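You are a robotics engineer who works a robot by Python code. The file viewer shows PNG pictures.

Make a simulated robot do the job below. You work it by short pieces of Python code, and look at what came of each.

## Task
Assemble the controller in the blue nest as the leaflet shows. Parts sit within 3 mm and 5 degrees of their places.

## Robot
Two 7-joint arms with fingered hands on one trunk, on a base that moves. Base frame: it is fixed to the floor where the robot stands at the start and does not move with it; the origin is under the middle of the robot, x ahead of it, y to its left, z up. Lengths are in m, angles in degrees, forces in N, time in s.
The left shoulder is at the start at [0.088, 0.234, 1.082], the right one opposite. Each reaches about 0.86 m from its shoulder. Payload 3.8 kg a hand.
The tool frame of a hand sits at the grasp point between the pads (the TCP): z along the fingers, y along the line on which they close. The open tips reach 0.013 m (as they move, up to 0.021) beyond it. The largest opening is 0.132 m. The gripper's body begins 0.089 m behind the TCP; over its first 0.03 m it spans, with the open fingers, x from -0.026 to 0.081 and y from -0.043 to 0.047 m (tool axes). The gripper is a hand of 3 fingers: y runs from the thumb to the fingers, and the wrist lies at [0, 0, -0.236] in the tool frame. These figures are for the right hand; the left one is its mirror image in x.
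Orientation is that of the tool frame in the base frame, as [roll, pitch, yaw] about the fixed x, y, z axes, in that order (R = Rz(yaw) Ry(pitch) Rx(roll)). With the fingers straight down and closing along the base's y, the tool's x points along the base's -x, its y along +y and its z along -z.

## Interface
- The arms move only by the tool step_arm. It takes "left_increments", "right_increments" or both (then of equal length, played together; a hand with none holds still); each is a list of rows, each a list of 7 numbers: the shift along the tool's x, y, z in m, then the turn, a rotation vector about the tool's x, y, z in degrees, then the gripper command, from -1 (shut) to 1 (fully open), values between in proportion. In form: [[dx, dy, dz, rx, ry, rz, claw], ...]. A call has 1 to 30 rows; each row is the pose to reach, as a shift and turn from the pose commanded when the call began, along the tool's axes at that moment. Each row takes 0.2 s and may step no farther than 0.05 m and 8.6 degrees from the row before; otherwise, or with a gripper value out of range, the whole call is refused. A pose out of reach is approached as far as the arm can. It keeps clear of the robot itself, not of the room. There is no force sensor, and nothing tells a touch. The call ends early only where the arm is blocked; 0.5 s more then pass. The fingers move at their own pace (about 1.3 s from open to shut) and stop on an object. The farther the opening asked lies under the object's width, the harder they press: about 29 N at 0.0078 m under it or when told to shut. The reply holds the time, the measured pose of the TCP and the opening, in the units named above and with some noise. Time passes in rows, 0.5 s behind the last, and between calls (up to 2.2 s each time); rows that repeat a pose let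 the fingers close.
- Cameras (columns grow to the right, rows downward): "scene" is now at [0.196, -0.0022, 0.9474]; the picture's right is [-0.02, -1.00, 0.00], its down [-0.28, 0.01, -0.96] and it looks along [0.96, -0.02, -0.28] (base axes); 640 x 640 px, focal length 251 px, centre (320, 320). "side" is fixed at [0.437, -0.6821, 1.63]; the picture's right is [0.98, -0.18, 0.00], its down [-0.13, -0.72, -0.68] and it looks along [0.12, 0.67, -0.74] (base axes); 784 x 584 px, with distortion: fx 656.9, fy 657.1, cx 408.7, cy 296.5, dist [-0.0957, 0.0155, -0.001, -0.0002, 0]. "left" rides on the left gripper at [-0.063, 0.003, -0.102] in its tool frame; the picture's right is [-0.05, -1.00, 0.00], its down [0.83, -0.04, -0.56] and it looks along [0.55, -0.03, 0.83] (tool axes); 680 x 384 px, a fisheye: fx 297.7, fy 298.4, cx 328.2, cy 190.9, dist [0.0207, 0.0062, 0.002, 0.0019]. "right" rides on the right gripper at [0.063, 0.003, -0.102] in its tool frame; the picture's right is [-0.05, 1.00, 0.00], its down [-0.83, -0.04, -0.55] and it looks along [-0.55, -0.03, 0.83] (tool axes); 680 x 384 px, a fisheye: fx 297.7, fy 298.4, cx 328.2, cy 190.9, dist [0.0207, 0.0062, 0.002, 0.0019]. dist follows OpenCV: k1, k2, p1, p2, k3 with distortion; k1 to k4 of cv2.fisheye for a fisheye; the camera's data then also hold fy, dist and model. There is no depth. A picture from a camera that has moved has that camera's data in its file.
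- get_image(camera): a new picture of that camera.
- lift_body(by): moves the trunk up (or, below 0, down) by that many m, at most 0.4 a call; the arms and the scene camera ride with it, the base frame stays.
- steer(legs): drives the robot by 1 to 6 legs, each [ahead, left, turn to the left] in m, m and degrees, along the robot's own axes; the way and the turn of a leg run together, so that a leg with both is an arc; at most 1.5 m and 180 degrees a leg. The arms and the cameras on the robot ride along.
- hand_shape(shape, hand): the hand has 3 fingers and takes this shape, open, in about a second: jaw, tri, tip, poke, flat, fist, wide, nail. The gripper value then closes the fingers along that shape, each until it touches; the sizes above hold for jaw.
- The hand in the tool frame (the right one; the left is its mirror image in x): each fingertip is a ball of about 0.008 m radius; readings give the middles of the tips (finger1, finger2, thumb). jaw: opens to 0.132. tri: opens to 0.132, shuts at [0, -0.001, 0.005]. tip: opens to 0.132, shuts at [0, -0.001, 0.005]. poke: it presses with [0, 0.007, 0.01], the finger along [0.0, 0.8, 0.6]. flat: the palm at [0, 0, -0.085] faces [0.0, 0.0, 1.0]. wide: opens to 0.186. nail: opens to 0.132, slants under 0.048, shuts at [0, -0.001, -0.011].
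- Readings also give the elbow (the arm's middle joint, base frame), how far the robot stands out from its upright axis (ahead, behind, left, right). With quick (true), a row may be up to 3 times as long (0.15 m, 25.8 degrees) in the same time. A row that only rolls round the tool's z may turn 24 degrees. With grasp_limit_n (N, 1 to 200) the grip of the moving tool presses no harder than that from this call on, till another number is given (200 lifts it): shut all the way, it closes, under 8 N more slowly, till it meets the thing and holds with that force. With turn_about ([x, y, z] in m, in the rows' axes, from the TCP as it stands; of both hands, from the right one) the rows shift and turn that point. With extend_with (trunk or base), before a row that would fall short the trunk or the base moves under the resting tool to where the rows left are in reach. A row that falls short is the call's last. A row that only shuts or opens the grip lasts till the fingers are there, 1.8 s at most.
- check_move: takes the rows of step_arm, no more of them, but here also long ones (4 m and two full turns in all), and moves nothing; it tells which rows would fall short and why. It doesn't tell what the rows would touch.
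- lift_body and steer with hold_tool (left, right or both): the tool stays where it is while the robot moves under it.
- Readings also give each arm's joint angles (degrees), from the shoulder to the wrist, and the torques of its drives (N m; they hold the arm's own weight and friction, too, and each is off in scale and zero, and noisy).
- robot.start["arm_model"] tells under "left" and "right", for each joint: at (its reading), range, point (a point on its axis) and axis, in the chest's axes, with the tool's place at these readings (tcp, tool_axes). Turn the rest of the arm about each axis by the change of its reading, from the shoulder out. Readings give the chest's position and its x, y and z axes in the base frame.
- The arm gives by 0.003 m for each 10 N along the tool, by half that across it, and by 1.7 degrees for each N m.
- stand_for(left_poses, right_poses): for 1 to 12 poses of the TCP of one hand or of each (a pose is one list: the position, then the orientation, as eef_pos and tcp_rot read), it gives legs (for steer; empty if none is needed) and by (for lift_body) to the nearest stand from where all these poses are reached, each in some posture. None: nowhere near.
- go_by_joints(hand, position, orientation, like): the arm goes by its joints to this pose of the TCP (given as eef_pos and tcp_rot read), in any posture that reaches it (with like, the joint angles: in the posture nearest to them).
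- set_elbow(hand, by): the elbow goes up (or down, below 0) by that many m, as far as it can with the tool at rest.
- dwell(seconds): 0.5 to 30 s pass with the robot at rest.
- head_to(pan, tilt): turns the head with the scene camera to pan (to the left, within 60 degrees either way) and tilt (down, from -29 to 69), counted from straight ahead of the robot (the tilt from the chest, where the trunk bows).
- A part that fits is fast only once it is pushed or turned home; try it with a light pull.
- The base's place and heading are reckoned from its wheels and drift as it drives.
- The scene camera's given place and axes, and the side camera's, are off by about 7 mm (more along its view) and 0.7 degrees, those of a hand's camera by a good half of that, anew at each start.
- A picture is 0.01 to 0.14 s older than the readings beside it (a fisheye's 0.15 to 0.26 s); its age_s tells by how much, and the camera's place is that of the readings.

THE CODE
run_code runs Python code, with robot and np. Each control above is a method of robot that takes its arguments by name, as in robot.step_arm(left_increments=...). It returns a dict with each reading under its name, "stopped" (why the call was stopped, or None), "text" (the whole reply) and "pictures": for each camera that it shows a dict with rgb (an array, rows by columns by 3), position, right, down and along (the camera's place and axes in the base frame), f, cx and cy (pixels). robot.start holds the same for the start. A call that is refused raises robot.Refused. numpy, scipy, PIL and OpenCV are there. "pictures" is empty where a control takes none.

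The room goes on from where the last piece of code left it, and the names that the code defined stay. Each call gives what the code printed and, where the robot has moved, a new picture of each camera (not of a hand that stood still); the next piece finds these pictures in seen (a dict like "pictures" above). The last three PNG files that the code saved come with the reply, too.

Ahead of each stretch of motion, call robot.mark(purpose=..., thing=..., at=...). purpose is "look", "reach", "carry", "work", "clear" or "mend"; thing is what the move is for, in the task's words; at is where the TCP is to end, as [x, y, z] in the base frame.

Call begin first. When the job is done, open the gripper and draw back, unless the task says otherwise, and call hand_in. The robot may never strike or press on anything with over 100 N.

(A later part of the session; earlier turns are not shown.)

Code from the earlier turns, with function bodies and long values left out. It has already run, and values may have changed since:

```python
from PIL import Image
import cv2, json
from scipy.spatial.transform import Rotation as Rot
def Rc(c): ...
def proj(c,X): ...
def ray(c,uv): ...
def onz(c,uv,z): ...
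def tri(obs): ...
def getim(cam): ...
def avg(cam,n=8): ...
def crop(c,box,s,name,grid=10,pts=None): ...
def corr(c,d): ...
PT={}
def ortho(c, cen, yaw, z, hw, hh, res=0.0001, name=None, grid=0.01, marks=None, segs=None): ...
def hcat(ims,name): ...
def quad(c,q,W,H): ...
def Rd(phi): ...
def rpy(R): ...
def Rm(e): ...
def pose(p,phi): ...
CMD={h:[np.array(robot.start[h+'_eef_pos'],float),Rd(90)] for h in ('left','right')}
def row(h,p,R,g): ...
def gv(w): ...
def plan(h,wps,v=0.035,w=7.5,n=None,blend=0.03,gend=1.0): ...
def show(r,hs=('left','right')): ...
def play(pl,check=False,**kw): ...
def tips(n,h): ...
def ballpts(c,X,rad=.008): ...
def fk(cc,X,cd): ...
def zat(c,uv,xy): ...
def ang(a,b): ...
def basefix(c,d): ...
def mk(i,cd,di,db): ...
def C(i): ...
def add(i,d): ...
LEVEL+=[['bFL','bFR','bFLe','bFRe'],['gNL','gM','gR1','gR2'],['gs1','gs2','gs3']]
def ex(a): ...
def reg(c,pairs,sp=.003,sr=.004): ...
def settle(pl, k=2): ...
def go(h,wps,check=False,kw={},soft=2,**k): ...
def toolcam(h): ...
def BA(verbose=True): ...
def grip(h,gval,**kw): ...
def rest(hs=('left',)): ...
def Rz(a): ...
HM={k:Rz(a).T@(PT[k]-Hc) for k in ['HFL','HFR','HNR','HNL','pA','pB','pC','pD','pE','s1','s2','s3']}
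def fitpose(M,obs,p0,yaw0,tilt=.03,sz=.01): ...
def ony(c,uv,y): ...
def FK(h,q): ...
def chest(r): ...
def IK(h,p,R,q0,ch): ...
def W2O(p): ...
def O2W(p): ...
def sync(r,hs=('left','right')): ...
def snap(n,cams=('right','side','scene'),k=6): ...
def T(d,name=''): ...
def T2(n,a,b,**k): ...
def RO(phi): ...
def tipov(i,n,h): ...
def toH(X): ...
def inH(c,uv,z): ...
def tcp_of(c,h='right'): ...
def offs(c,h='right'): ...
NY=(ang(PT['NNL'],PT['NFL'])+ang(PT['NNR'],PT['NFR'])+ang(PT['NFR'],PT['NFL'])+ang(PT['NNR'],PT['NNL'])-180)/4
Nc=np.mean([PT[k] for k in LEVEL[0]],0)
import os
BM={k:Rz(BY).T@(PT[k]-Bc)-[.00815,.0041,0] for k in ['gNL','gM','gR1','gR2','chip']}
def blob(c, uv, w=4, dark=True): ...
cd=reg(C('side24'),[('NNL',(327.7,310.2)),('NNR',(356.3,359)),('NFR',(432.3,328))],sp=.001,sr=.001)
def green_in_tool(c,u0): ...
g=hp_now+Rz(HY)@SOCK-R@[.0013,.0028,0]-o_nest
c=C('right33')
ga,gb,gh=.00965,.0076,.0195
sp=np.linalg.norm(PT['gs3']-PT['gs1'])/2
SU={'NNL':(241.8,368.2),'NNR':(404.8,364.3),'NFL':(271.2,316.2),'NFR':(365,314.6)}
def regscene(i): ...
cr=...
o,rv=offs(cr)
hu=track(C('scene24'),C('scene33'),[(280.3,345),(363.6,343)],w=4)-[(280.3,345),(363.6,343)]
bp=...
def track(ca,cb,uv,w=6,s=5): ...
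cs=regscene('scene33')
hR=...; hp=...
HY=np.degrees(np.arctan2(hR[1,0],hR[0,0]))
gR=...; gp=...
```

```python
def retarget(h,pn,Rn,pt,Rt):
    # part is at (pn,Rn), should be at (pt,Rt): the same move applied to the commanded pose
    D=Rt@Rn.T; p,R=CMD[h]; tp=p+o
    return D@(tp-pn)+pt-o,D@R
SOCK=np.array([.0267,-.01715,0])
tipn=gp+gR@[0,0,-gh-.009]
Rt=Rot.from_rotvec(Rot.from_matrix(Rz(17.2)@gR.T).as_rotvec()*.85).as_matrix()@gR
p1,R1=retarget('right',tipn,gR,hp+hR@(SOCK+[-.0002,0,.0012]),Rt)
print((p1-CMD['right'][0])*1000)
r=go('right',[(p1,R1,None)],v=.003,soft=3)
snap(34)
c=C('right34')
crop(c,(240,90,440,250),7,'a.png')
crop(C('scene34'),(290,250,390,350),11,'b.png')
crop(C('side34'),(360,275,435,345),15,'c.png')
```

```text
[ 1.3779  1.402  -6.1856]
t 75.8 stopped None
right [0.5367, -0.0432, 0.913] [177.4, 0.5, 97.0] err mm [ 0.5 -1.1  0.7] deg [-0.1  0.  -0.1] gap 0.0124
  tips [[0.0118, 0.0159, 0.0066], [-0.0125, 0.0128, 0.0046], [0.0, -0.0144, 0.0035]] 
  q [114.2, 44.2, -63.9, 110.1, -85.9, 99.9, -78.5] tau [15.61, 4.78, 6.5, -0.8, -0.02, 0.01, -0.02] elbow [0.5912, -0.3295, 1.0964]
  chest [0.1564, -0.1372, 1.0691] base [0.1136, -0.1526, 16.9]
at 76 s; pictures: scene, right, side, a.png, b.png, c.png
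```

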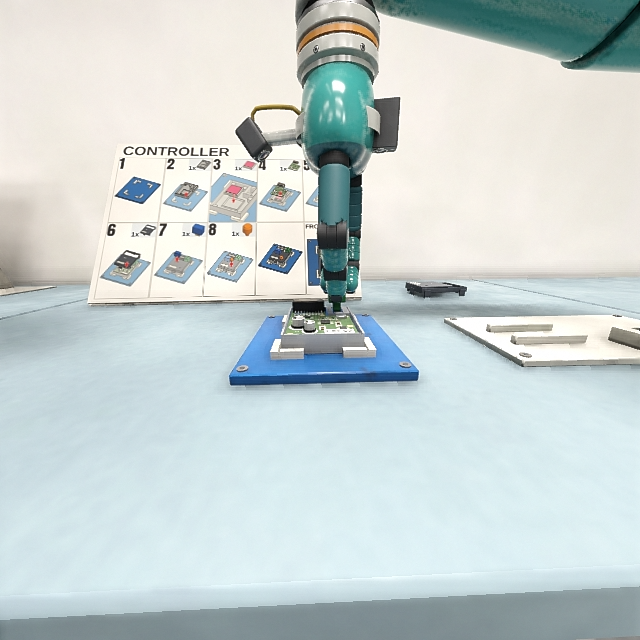

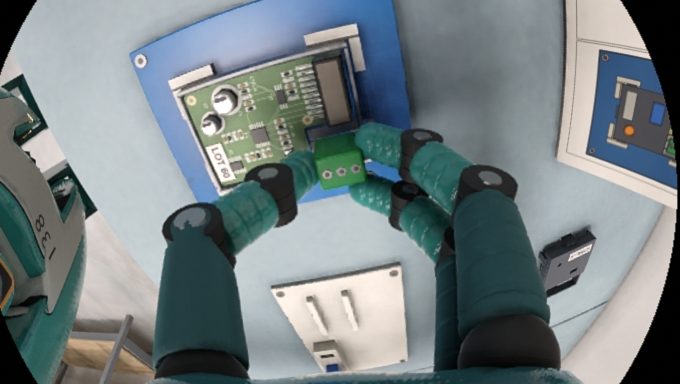

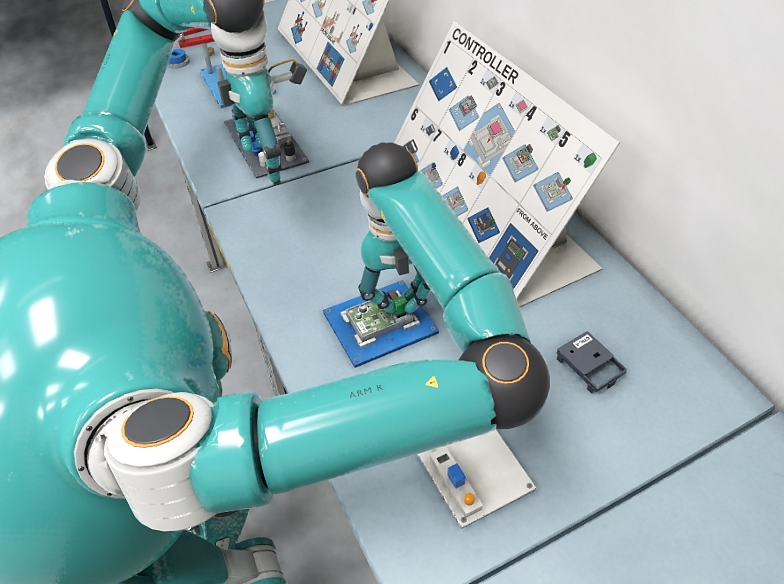

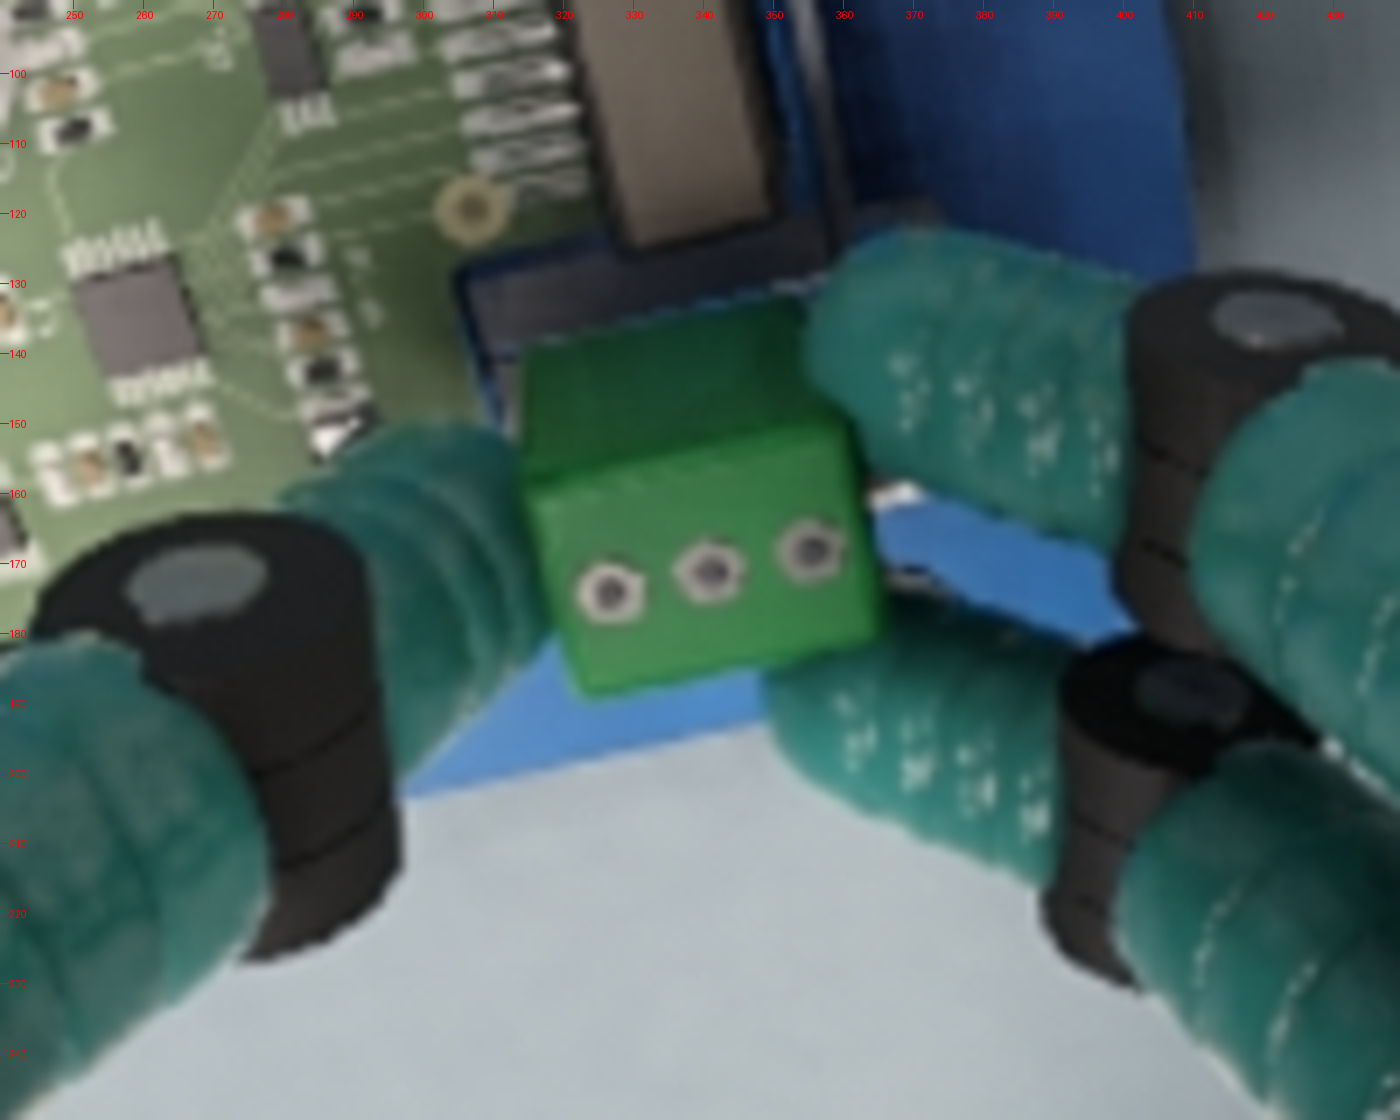

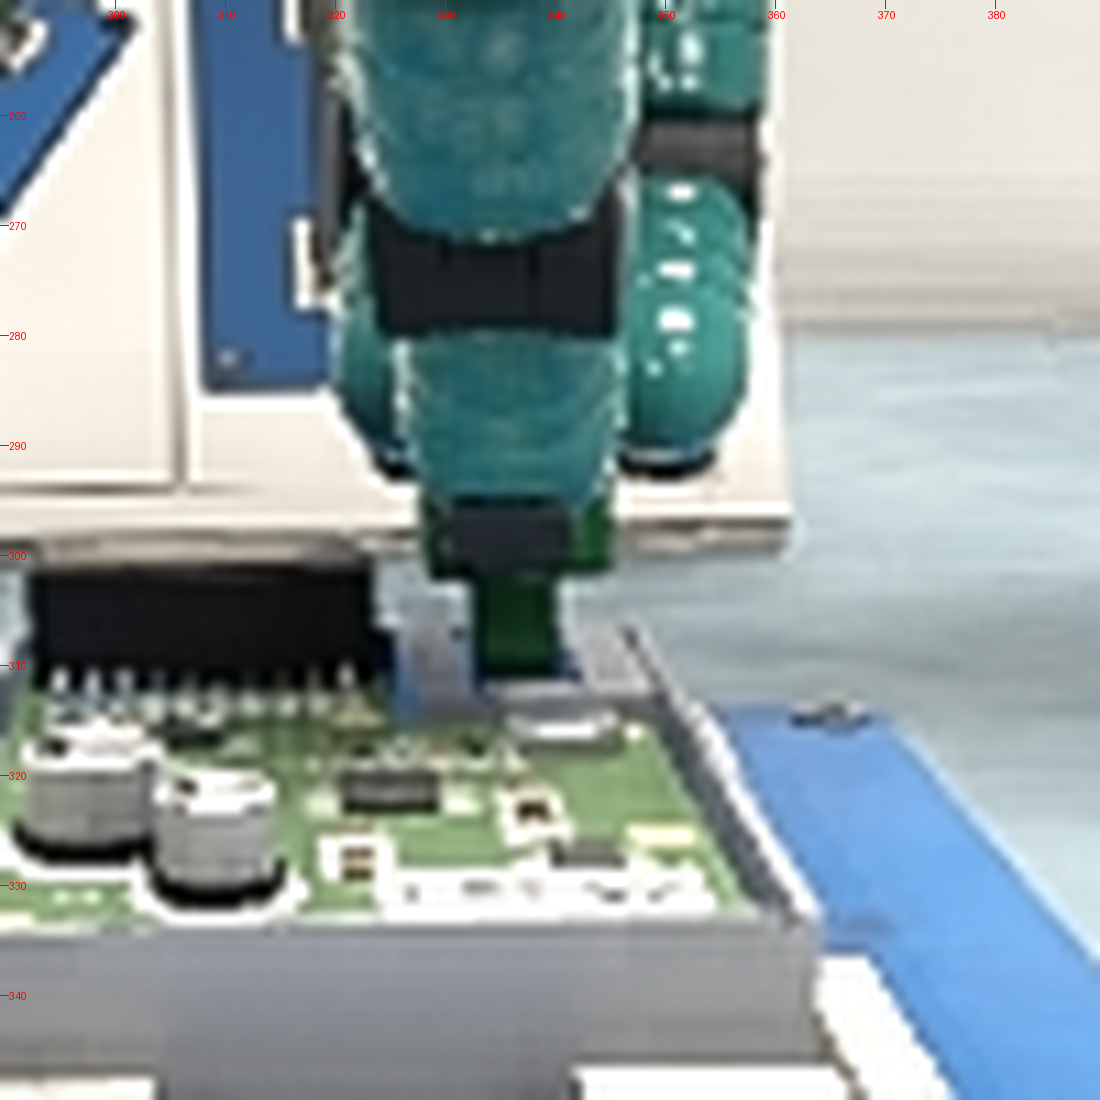

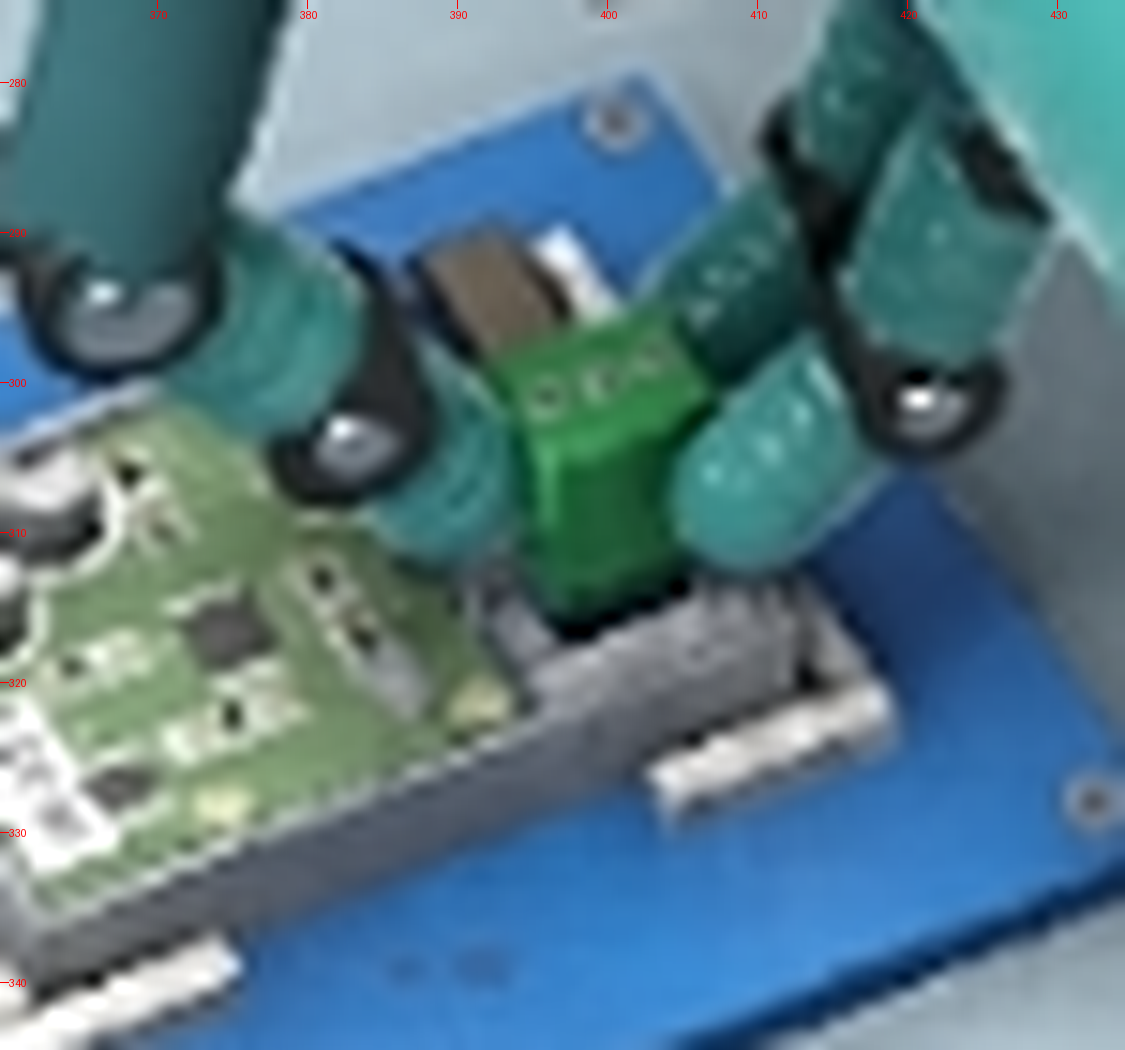

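```python
p,R=CMD['right']; p1=p+Rz(HY)@[0,-.0009,0]
robot.mark(purpose='work',thing='green terminal block',at=list(p1+[0,0,-.011]))
r=play({'right':[(p1+[0,0,-z],R,-1.) for z in (.0002,.0015,.004,.007,.0095,.0108,.0112)]})
snap(35)
c=C('right35')
crop(c,(240,90,440,250),6,'a.png')
crop(C('scene35'),(290,250,390,350),11,'b.png')
crop(C('side35'),(360,275,435,345),13,'c.png')
```

```text
t 77.7 stopped None
right [0.5351, -0.0436, 0.9031] [177.3, 0.4, 97.0] err mm [-1.4 -0.6  2. ] deg [ 0.  -0.1 -0.1] gap 0.0127
  tips [[0.0122, 0.0161, 0.0053], [-0.0118, 0.0116, 0.0047], [0.0, -0.0144, 0.0035]] 
  q [113.1, 44.2, -64.4, 110.7, -87.0, 99.2, -78.5] tau [13.91, 3.81, 5.27, -0.56, -0.03, -0.21, 0.0] elbow [0.5952, -0.3326, 1.0915]
  chest [0.1562, -0.1373, 1.0691] base [0.1136, -0.1526, 16.9]
at 78 s; pictures: scene, right, side, a.png, b.png, c.png
```

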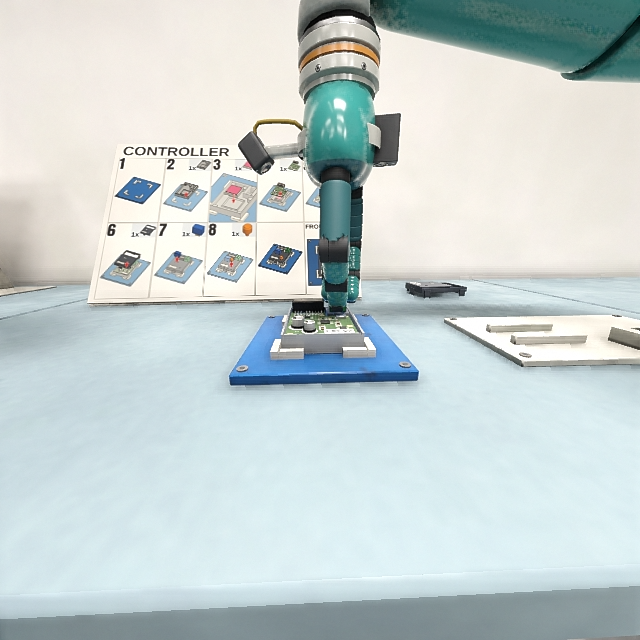

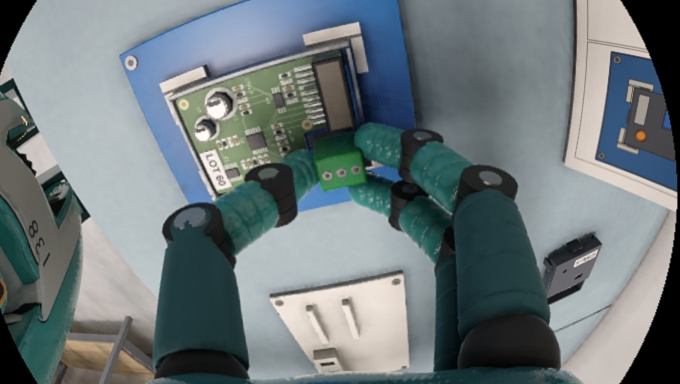

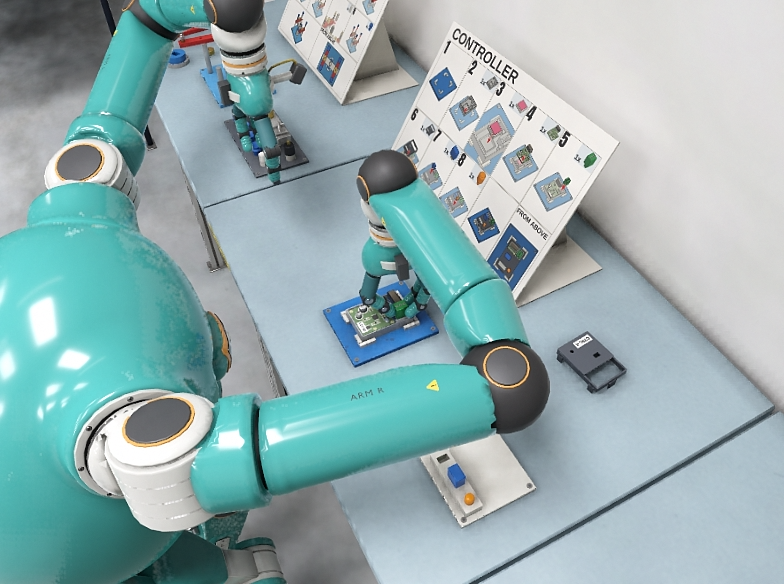

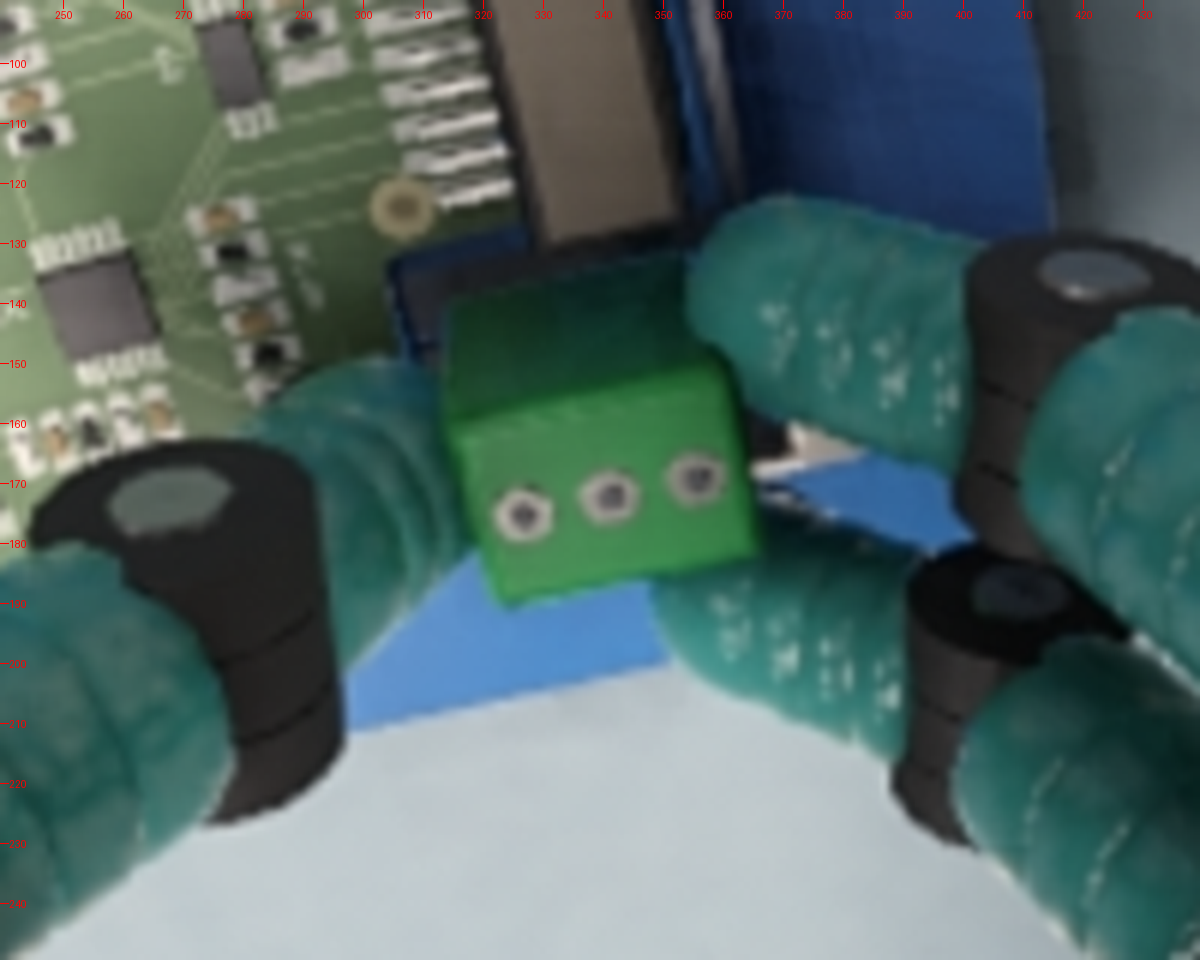

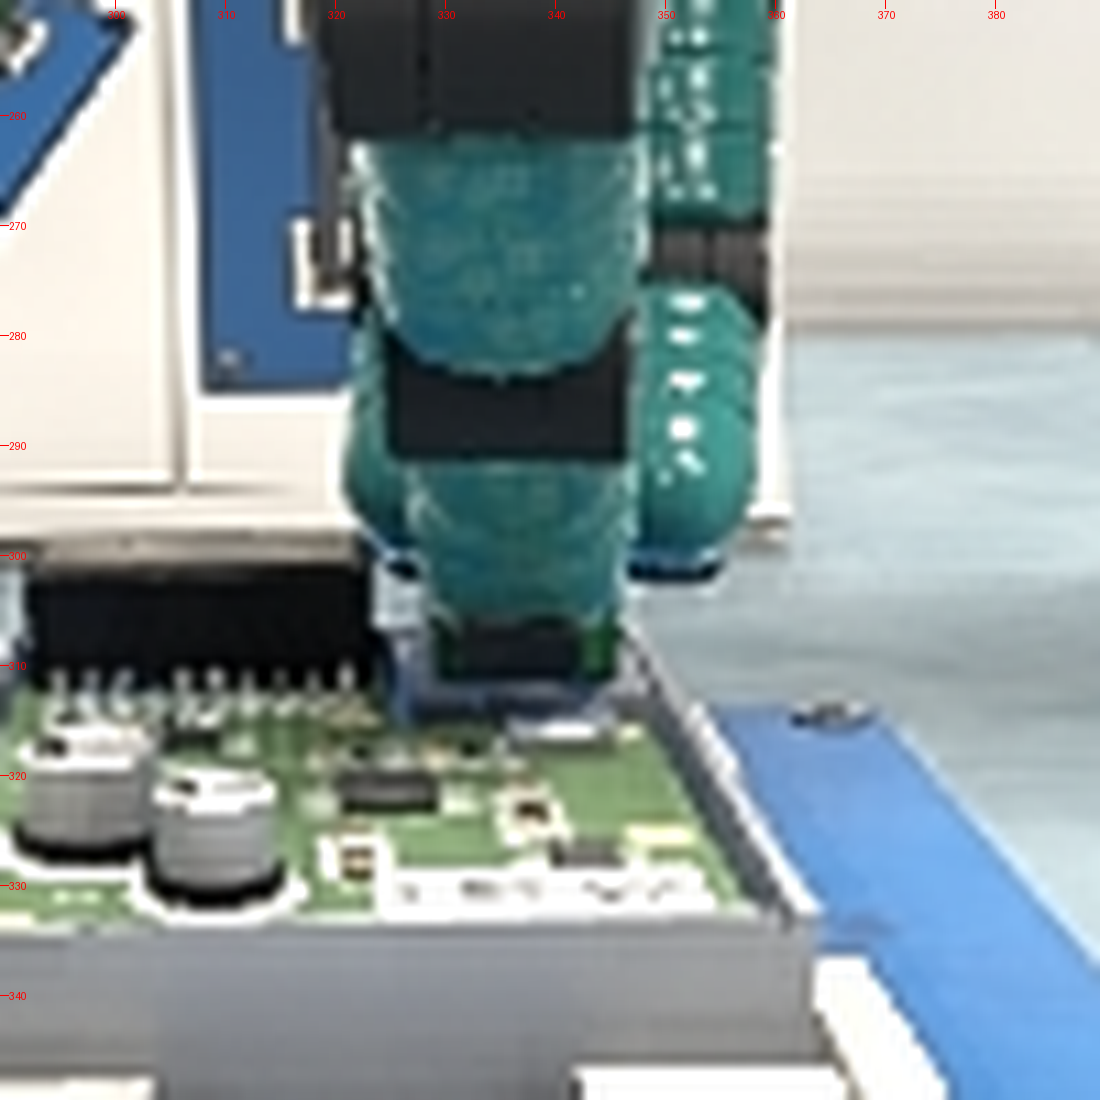

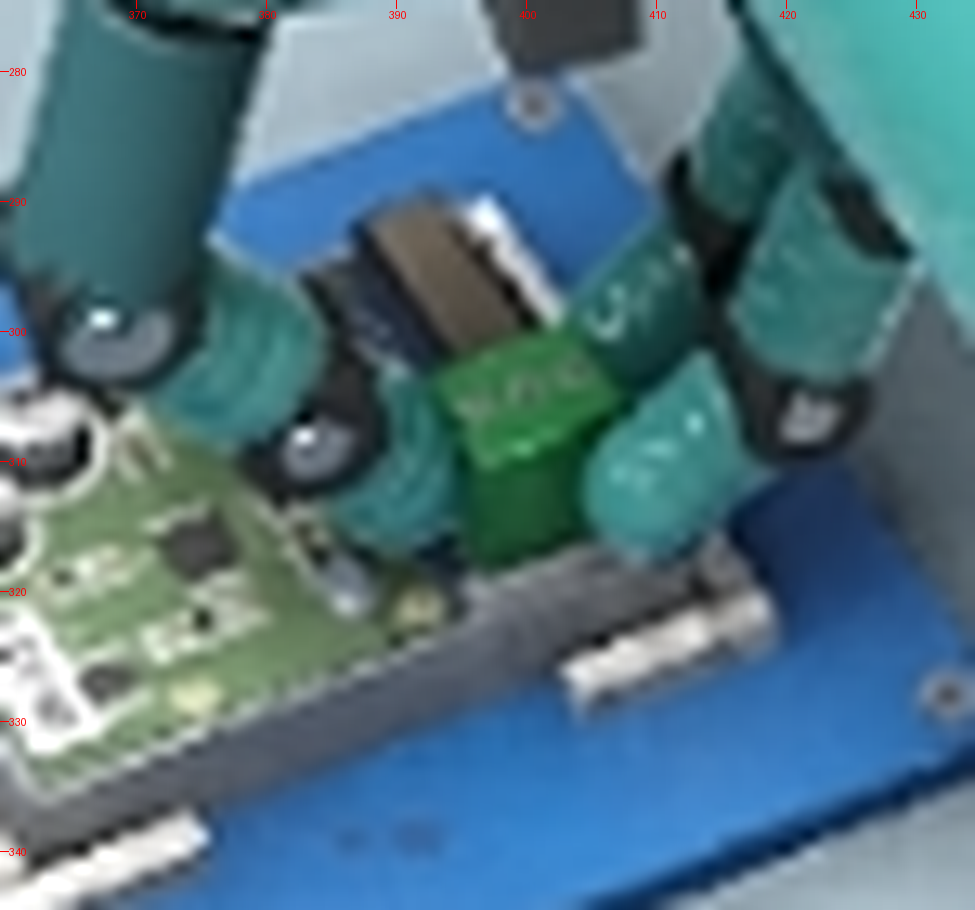

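```python
p,R=CMD['right']
r=play({'right':[(p+[0,0,-z],R,-1.) for z in (.0015,.003)]})
snap(36,('right','scene'),4)
r=play({'right':[(p+[0,0,z],R,-1.) for z in (0,.0025,.0035)]})
snap(37,('right','scene'),4)
crop(C('scene36'),(265,280,385,365),6.5,'t1.png'); crop(C('scene37'),(265,280,385,365),6.5,'t2.png')
hcat([Image.open('t1.png'),Image.open('t2.png')],'a.png')
crop(C('right36'),(240,90,440,220),4,'t1.png'); crop(C('right37'),(240,90,440,220),4,'t2.png')
hcat([Image.open('t1.png'),Image.open('t2.png')],'b.png'); os.remove('t1.png'); os.remove('t2.png')
```

```text
t 78.4 stopped None
right [0.5363, -0.0436, 0.9013] [177.1, 0.3, 97.0] err mm [-0.2 -0.6  3.2] deg [ 0.1 -0.3 -0.1] gap 0.0139
  tips [[0.0122, 0.0161, 0.0053], [-0.0118, 0.0116, 0.0047], [-0.0002, -0.0147, 0.003]] 
  q [113.0, 44.2, -64.4, 110.8, -87.3, 99.0, -78.4] tau [11.97, 3.25, 3.78, -0.21, 0.06, -0.33, 0.05] elbow [0.5924, -0.3337, 1.0938]
  chest [0.156, -0.1374, 1.0692] base [0.1136, -0.1526, 16.9]
t 79.1 stopped None
right [0.5371, -0.044, 0.9037] [177.3, 0.5, 96.9] err mm [ 0.6 -1.  -0.9] deg [-0.1 -0.1 -0.2] gap 0.0138
  tips [[0.0122, 0.0161, 0.0053], [-0.0118, 0.0116, 0.0047], [-0.0004, -0.0147, 0.0041]] 
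  q [113.3, 44.2, -64.3, 110.6, -86.8, 99.4, -78.5] tau [15.95, 3.93, 6.58, -1.06, -0.01, 0.07, -0.03] elbow [0.5928, -0.3318, 1.0944]
  chest [0.1565, -0.1371, 1.069] base [0.1136, -0.1525, 16.9]
at 79 s; pictures: scene, side, a.png, b.png
```

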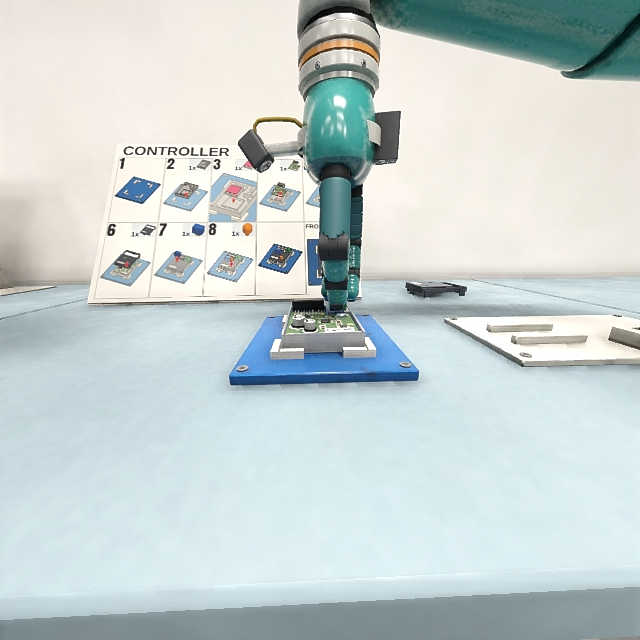

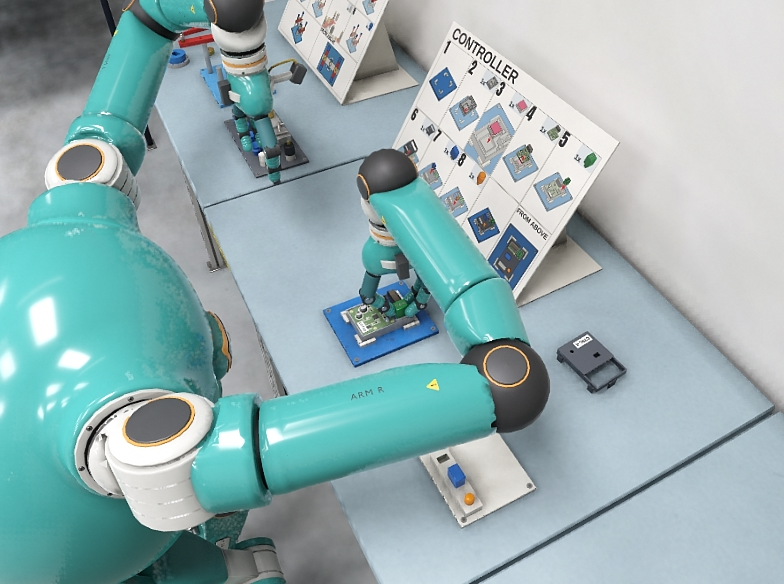

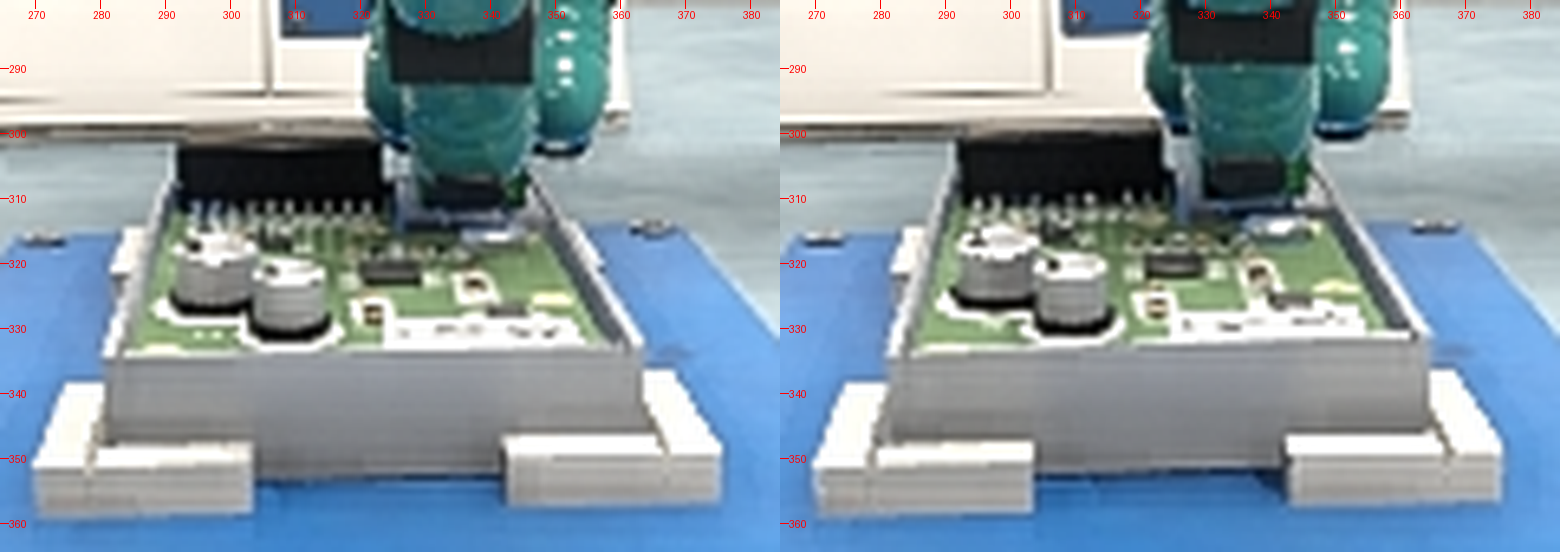

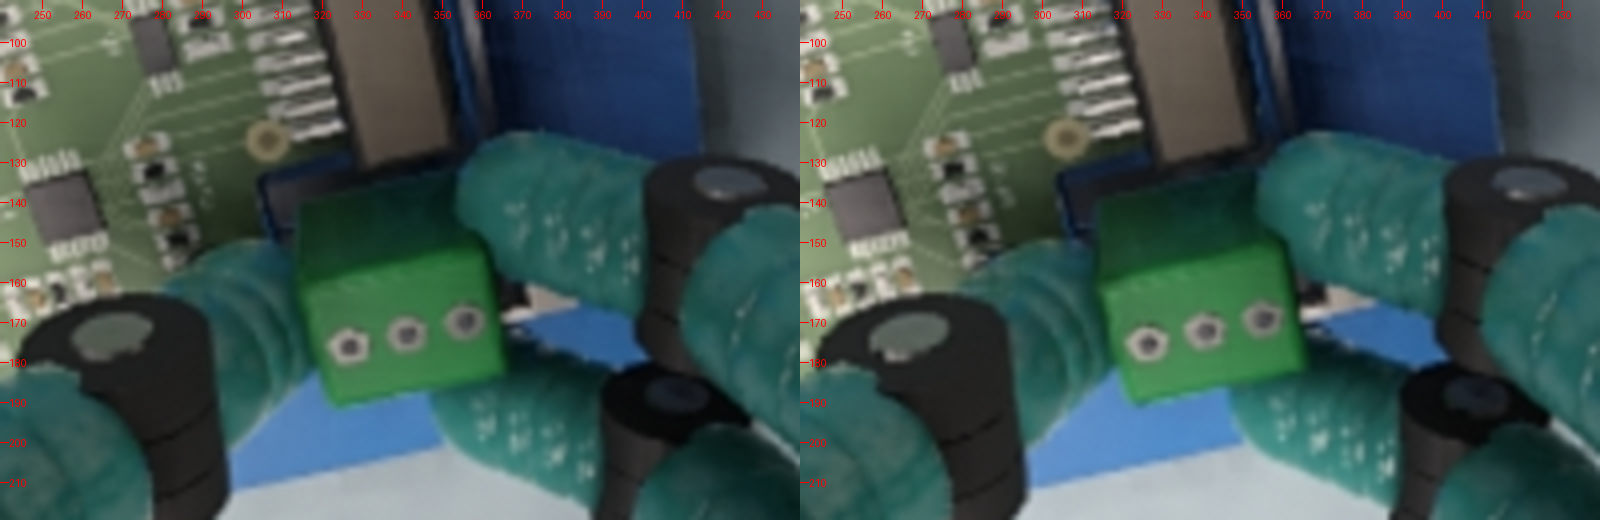

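```python
p,R=CMD['right']; p1=p+[0,0,-.003]
robot.mark(purpose='clear',thing='green terminal block',at=list(p1+[0,0,.035]))
r=play({'right':[(p1+[0,0,.0005],R,-1.),(p1,R,-1.),(p1,R,gv(.034))]})
snap(38,('right','scene'),4)
crop(C('right23'),(555,120,665,245),6,'t1.png'); crop(C('right21'),(560,125,675,255),6,'t2.png')
hcat([Image.open('t1.png'),Image.open('t2.png')],'a.png')
crop(C('scene38'),(395,270,475,310),16,'b.png')
Lc=np.mean([PT[k] for k in ['LFL','LNL','LNR','LFR']],0); LY=(ang(PT['LFL'],PT['LFR'])+ang(PT['LNL'],PT['LNR']))/2
print(Lc,LY,np.linalg.norm(PT['LFL']-PT['LFR']),np.linalg.norm(PT['LFL']-PT['LNL']))
hcat([ortho(C(i),Lc,LY,Lc[2],.04,.05,res=.00015) for i in ('right12','right21','side0')],'c.png')
os.remove('t1.png'); os.remove('t2.png')
```

```text
t 80.6 stopped None
right [0.5371, -0.043, 0.9024] [177.3, 0.5, 96.9] err mm [ 0.6 -0.   0.8] deg [-0.1 -0.1 -0.2] gap 0.0351
  tips [[0.0119, 0.0255, 0.0052], [-0.0124, 0.0262, 0.0043], [0.0005, -0.0261, 0.0043]] 
  q [112.9, 44.2, -65.3, 110.5, -87.2, 98.4, -78.7] tau [15.39, 3.82, 6.39, -0.79, -0.05, 0.01, 0.03] elbow [0.5925, -0.332, 1.0955]
  chest [0.1561, -0.1368, 1.0719] base [0.1136, -0.1526, 16.9]
[ 0.7958 -0.1712  0.8772] -68.42607302930872 0.08379141825429254 0.059072499257805236
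at 81 s; pictures: scene, right, side, a.png, b.png, c.png
```

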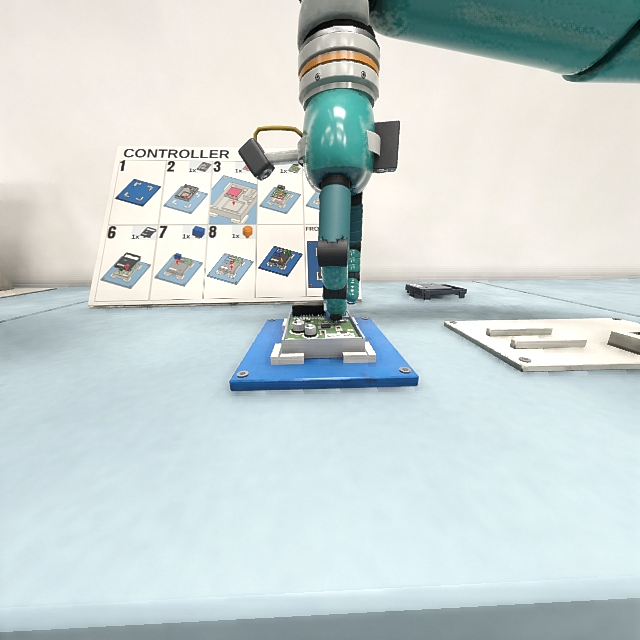

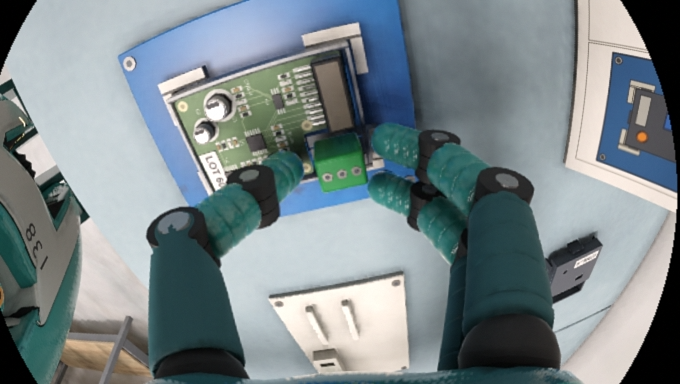

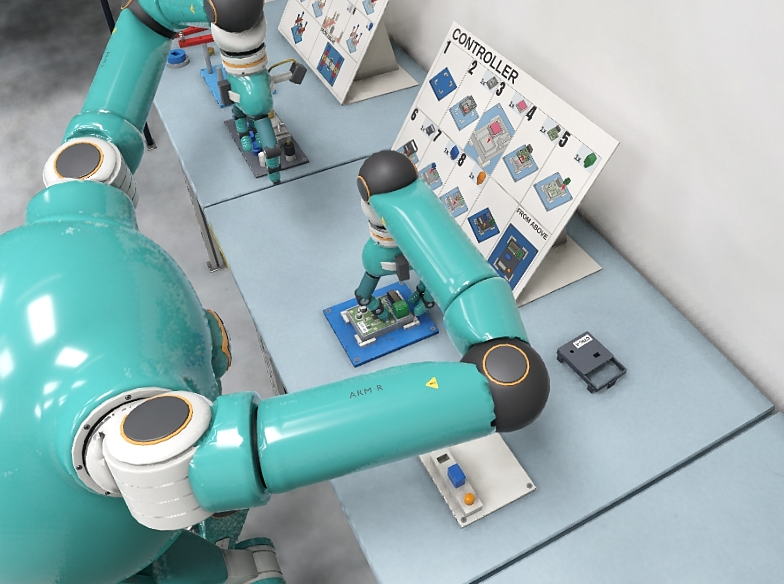

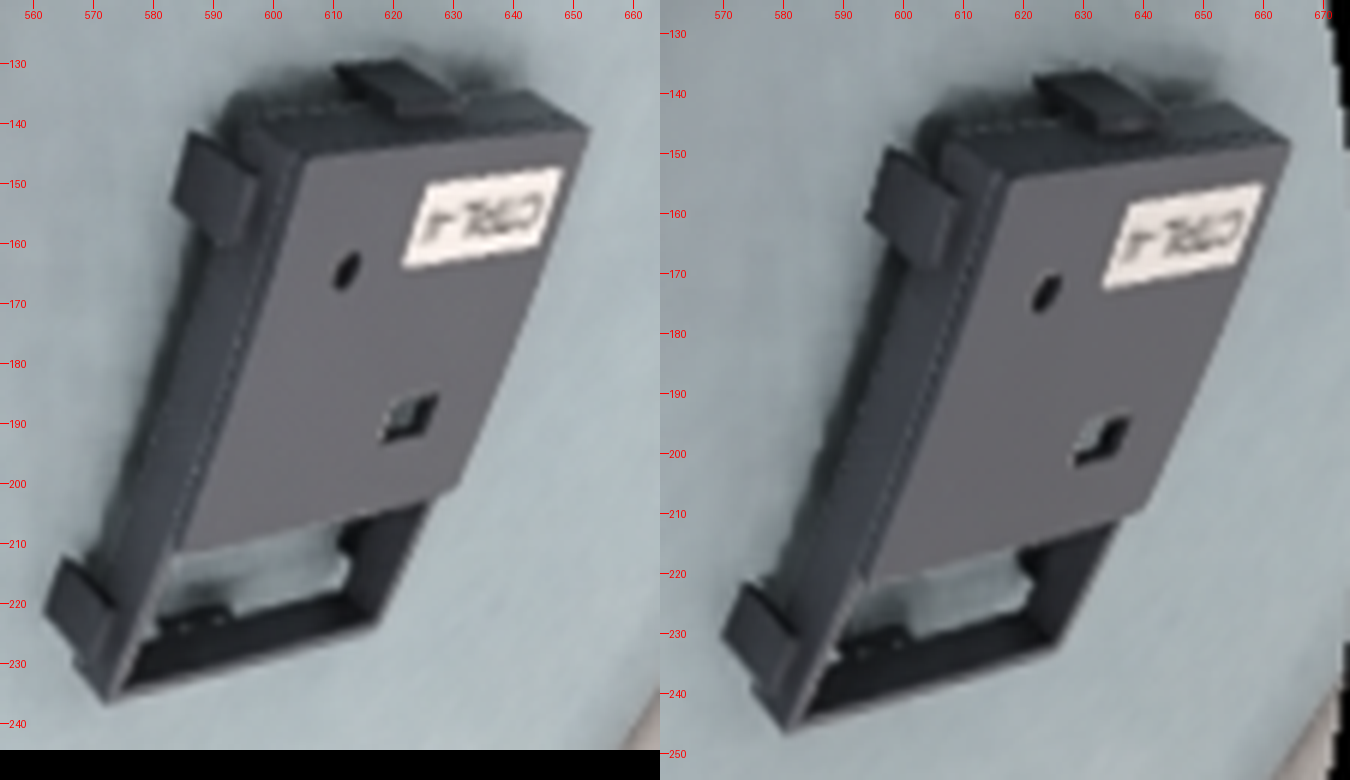

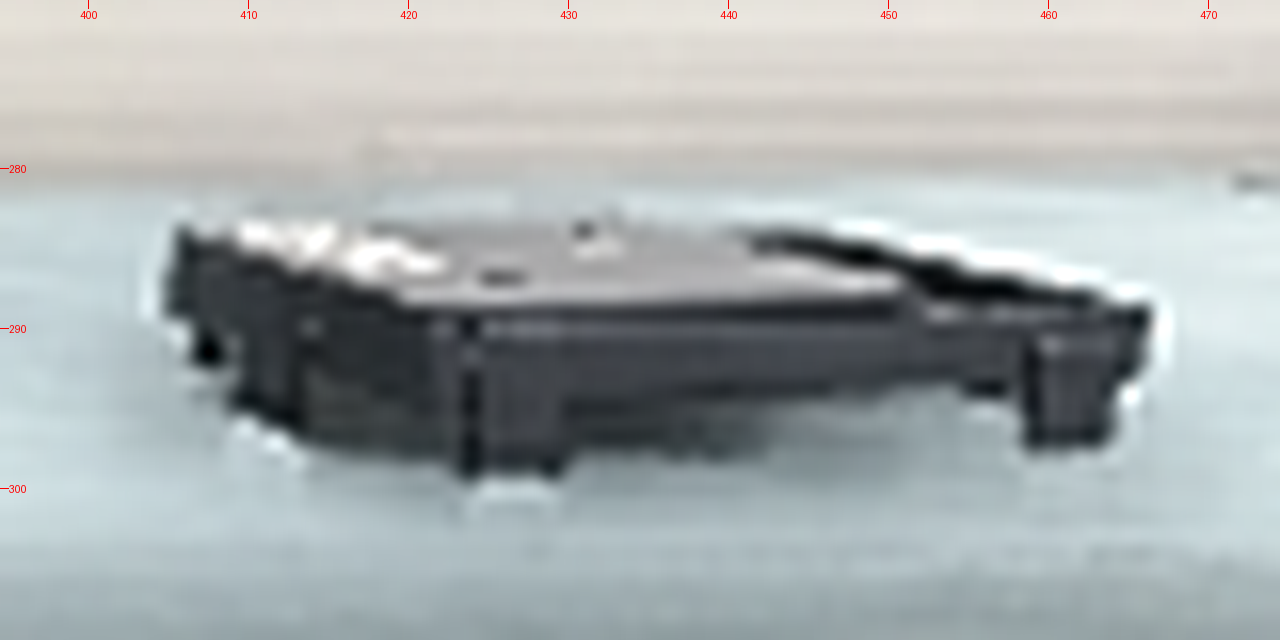

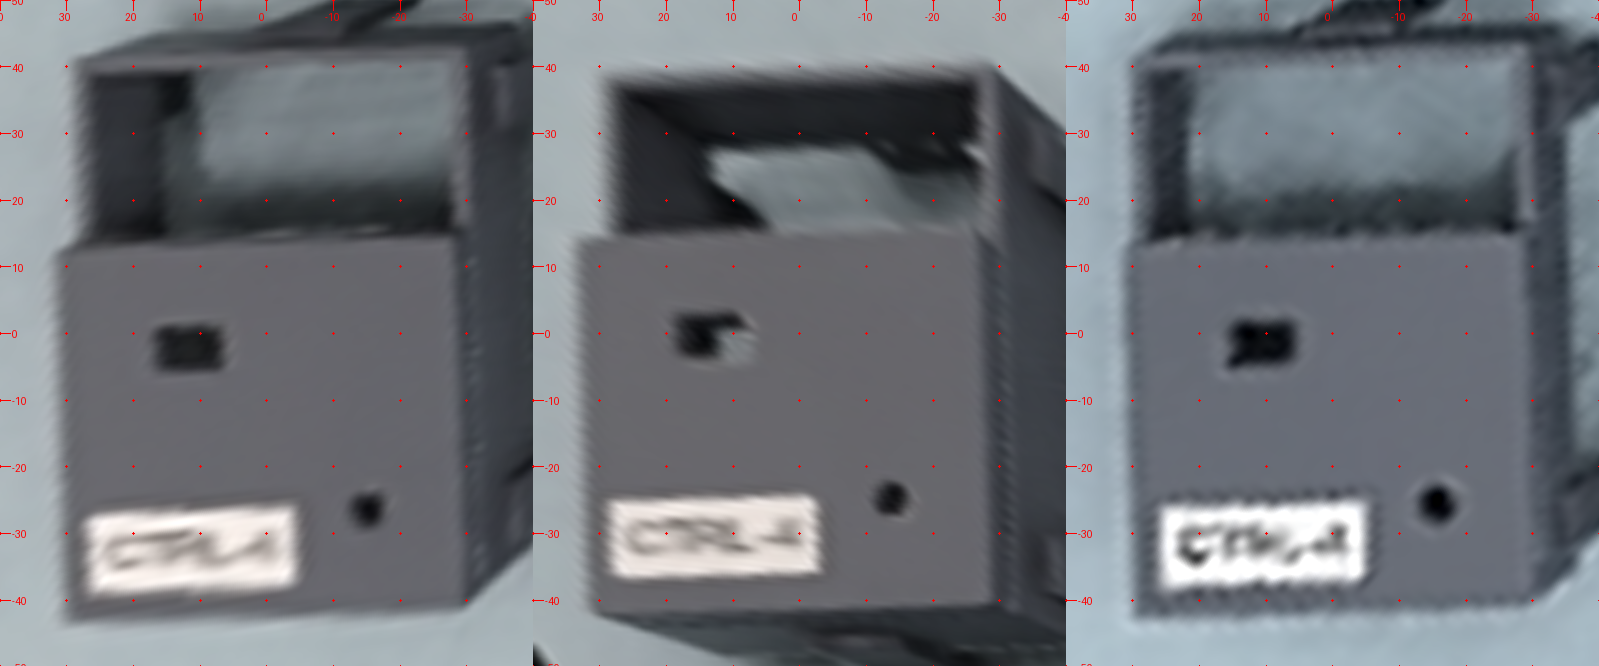

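```python
LY=-67.2
p,R=CMD['right']; g=W2O(Lc); g[2]=.912
pl=plan('right',[(p+[0,0,.038],Rz(-3)@R,None),([.63,-.15,.955],RO(287),gv(.06)),([g[0]-.01,g[1],.935],RO(LY+272),gv(.082)),(g,RO(LY+270),None)],v=.025,w=8.3,blend=.012)
pl=settle(pl,2); print(len(pl))
play({'right':pl},check=True)
robot.mark(purpose='reach',thing='lid',at=[g[0],g[1],.877])
r=play({'right':pl})
snap(39)
c=C('right39')
crop(c,(230,30,440,240),6,'a.png',pts=proj(c,[PT[k] for k in LEVEL[3]]))
crop(C('scene39'),(260,285,390,375),10,'b.png')
```

```text
26
every row is in reach
right fingertips at the last pose, as now bent (base frame): [[0.775, -0.192, 0.907], [0.765, -0.17, 0.907], [0.817, -0.161, 0.908]]
t 86.0 stopped None
right [0.7934, -0.1704, 0.9134] [179.9, 0.1, -67.4] err mm [0.  0.4 1.4] deg [ 0.1  0.1 -0.1] gap 0.081
  tips [[0.0126, 0.049, 0.0051], [-0.0119, 0.0486, 0.0056], [-0.0004, -0.0489, 0.0041]] 
  q [115.8, 55.0, -75.1, 63.6, -83.7, 94.6, 29.1] tau [17.77, 5.12, 5.55, -0.76, -0.03, -0.04, -0.01] elbow [0.5852, -0.3866, 1.1225]
  chest [0.1562, -0.1367, 1.0716] base [0.1136, -0.1526, 16.9]
at 86 s; pictures: scene, right, side, a.png, b.png
```

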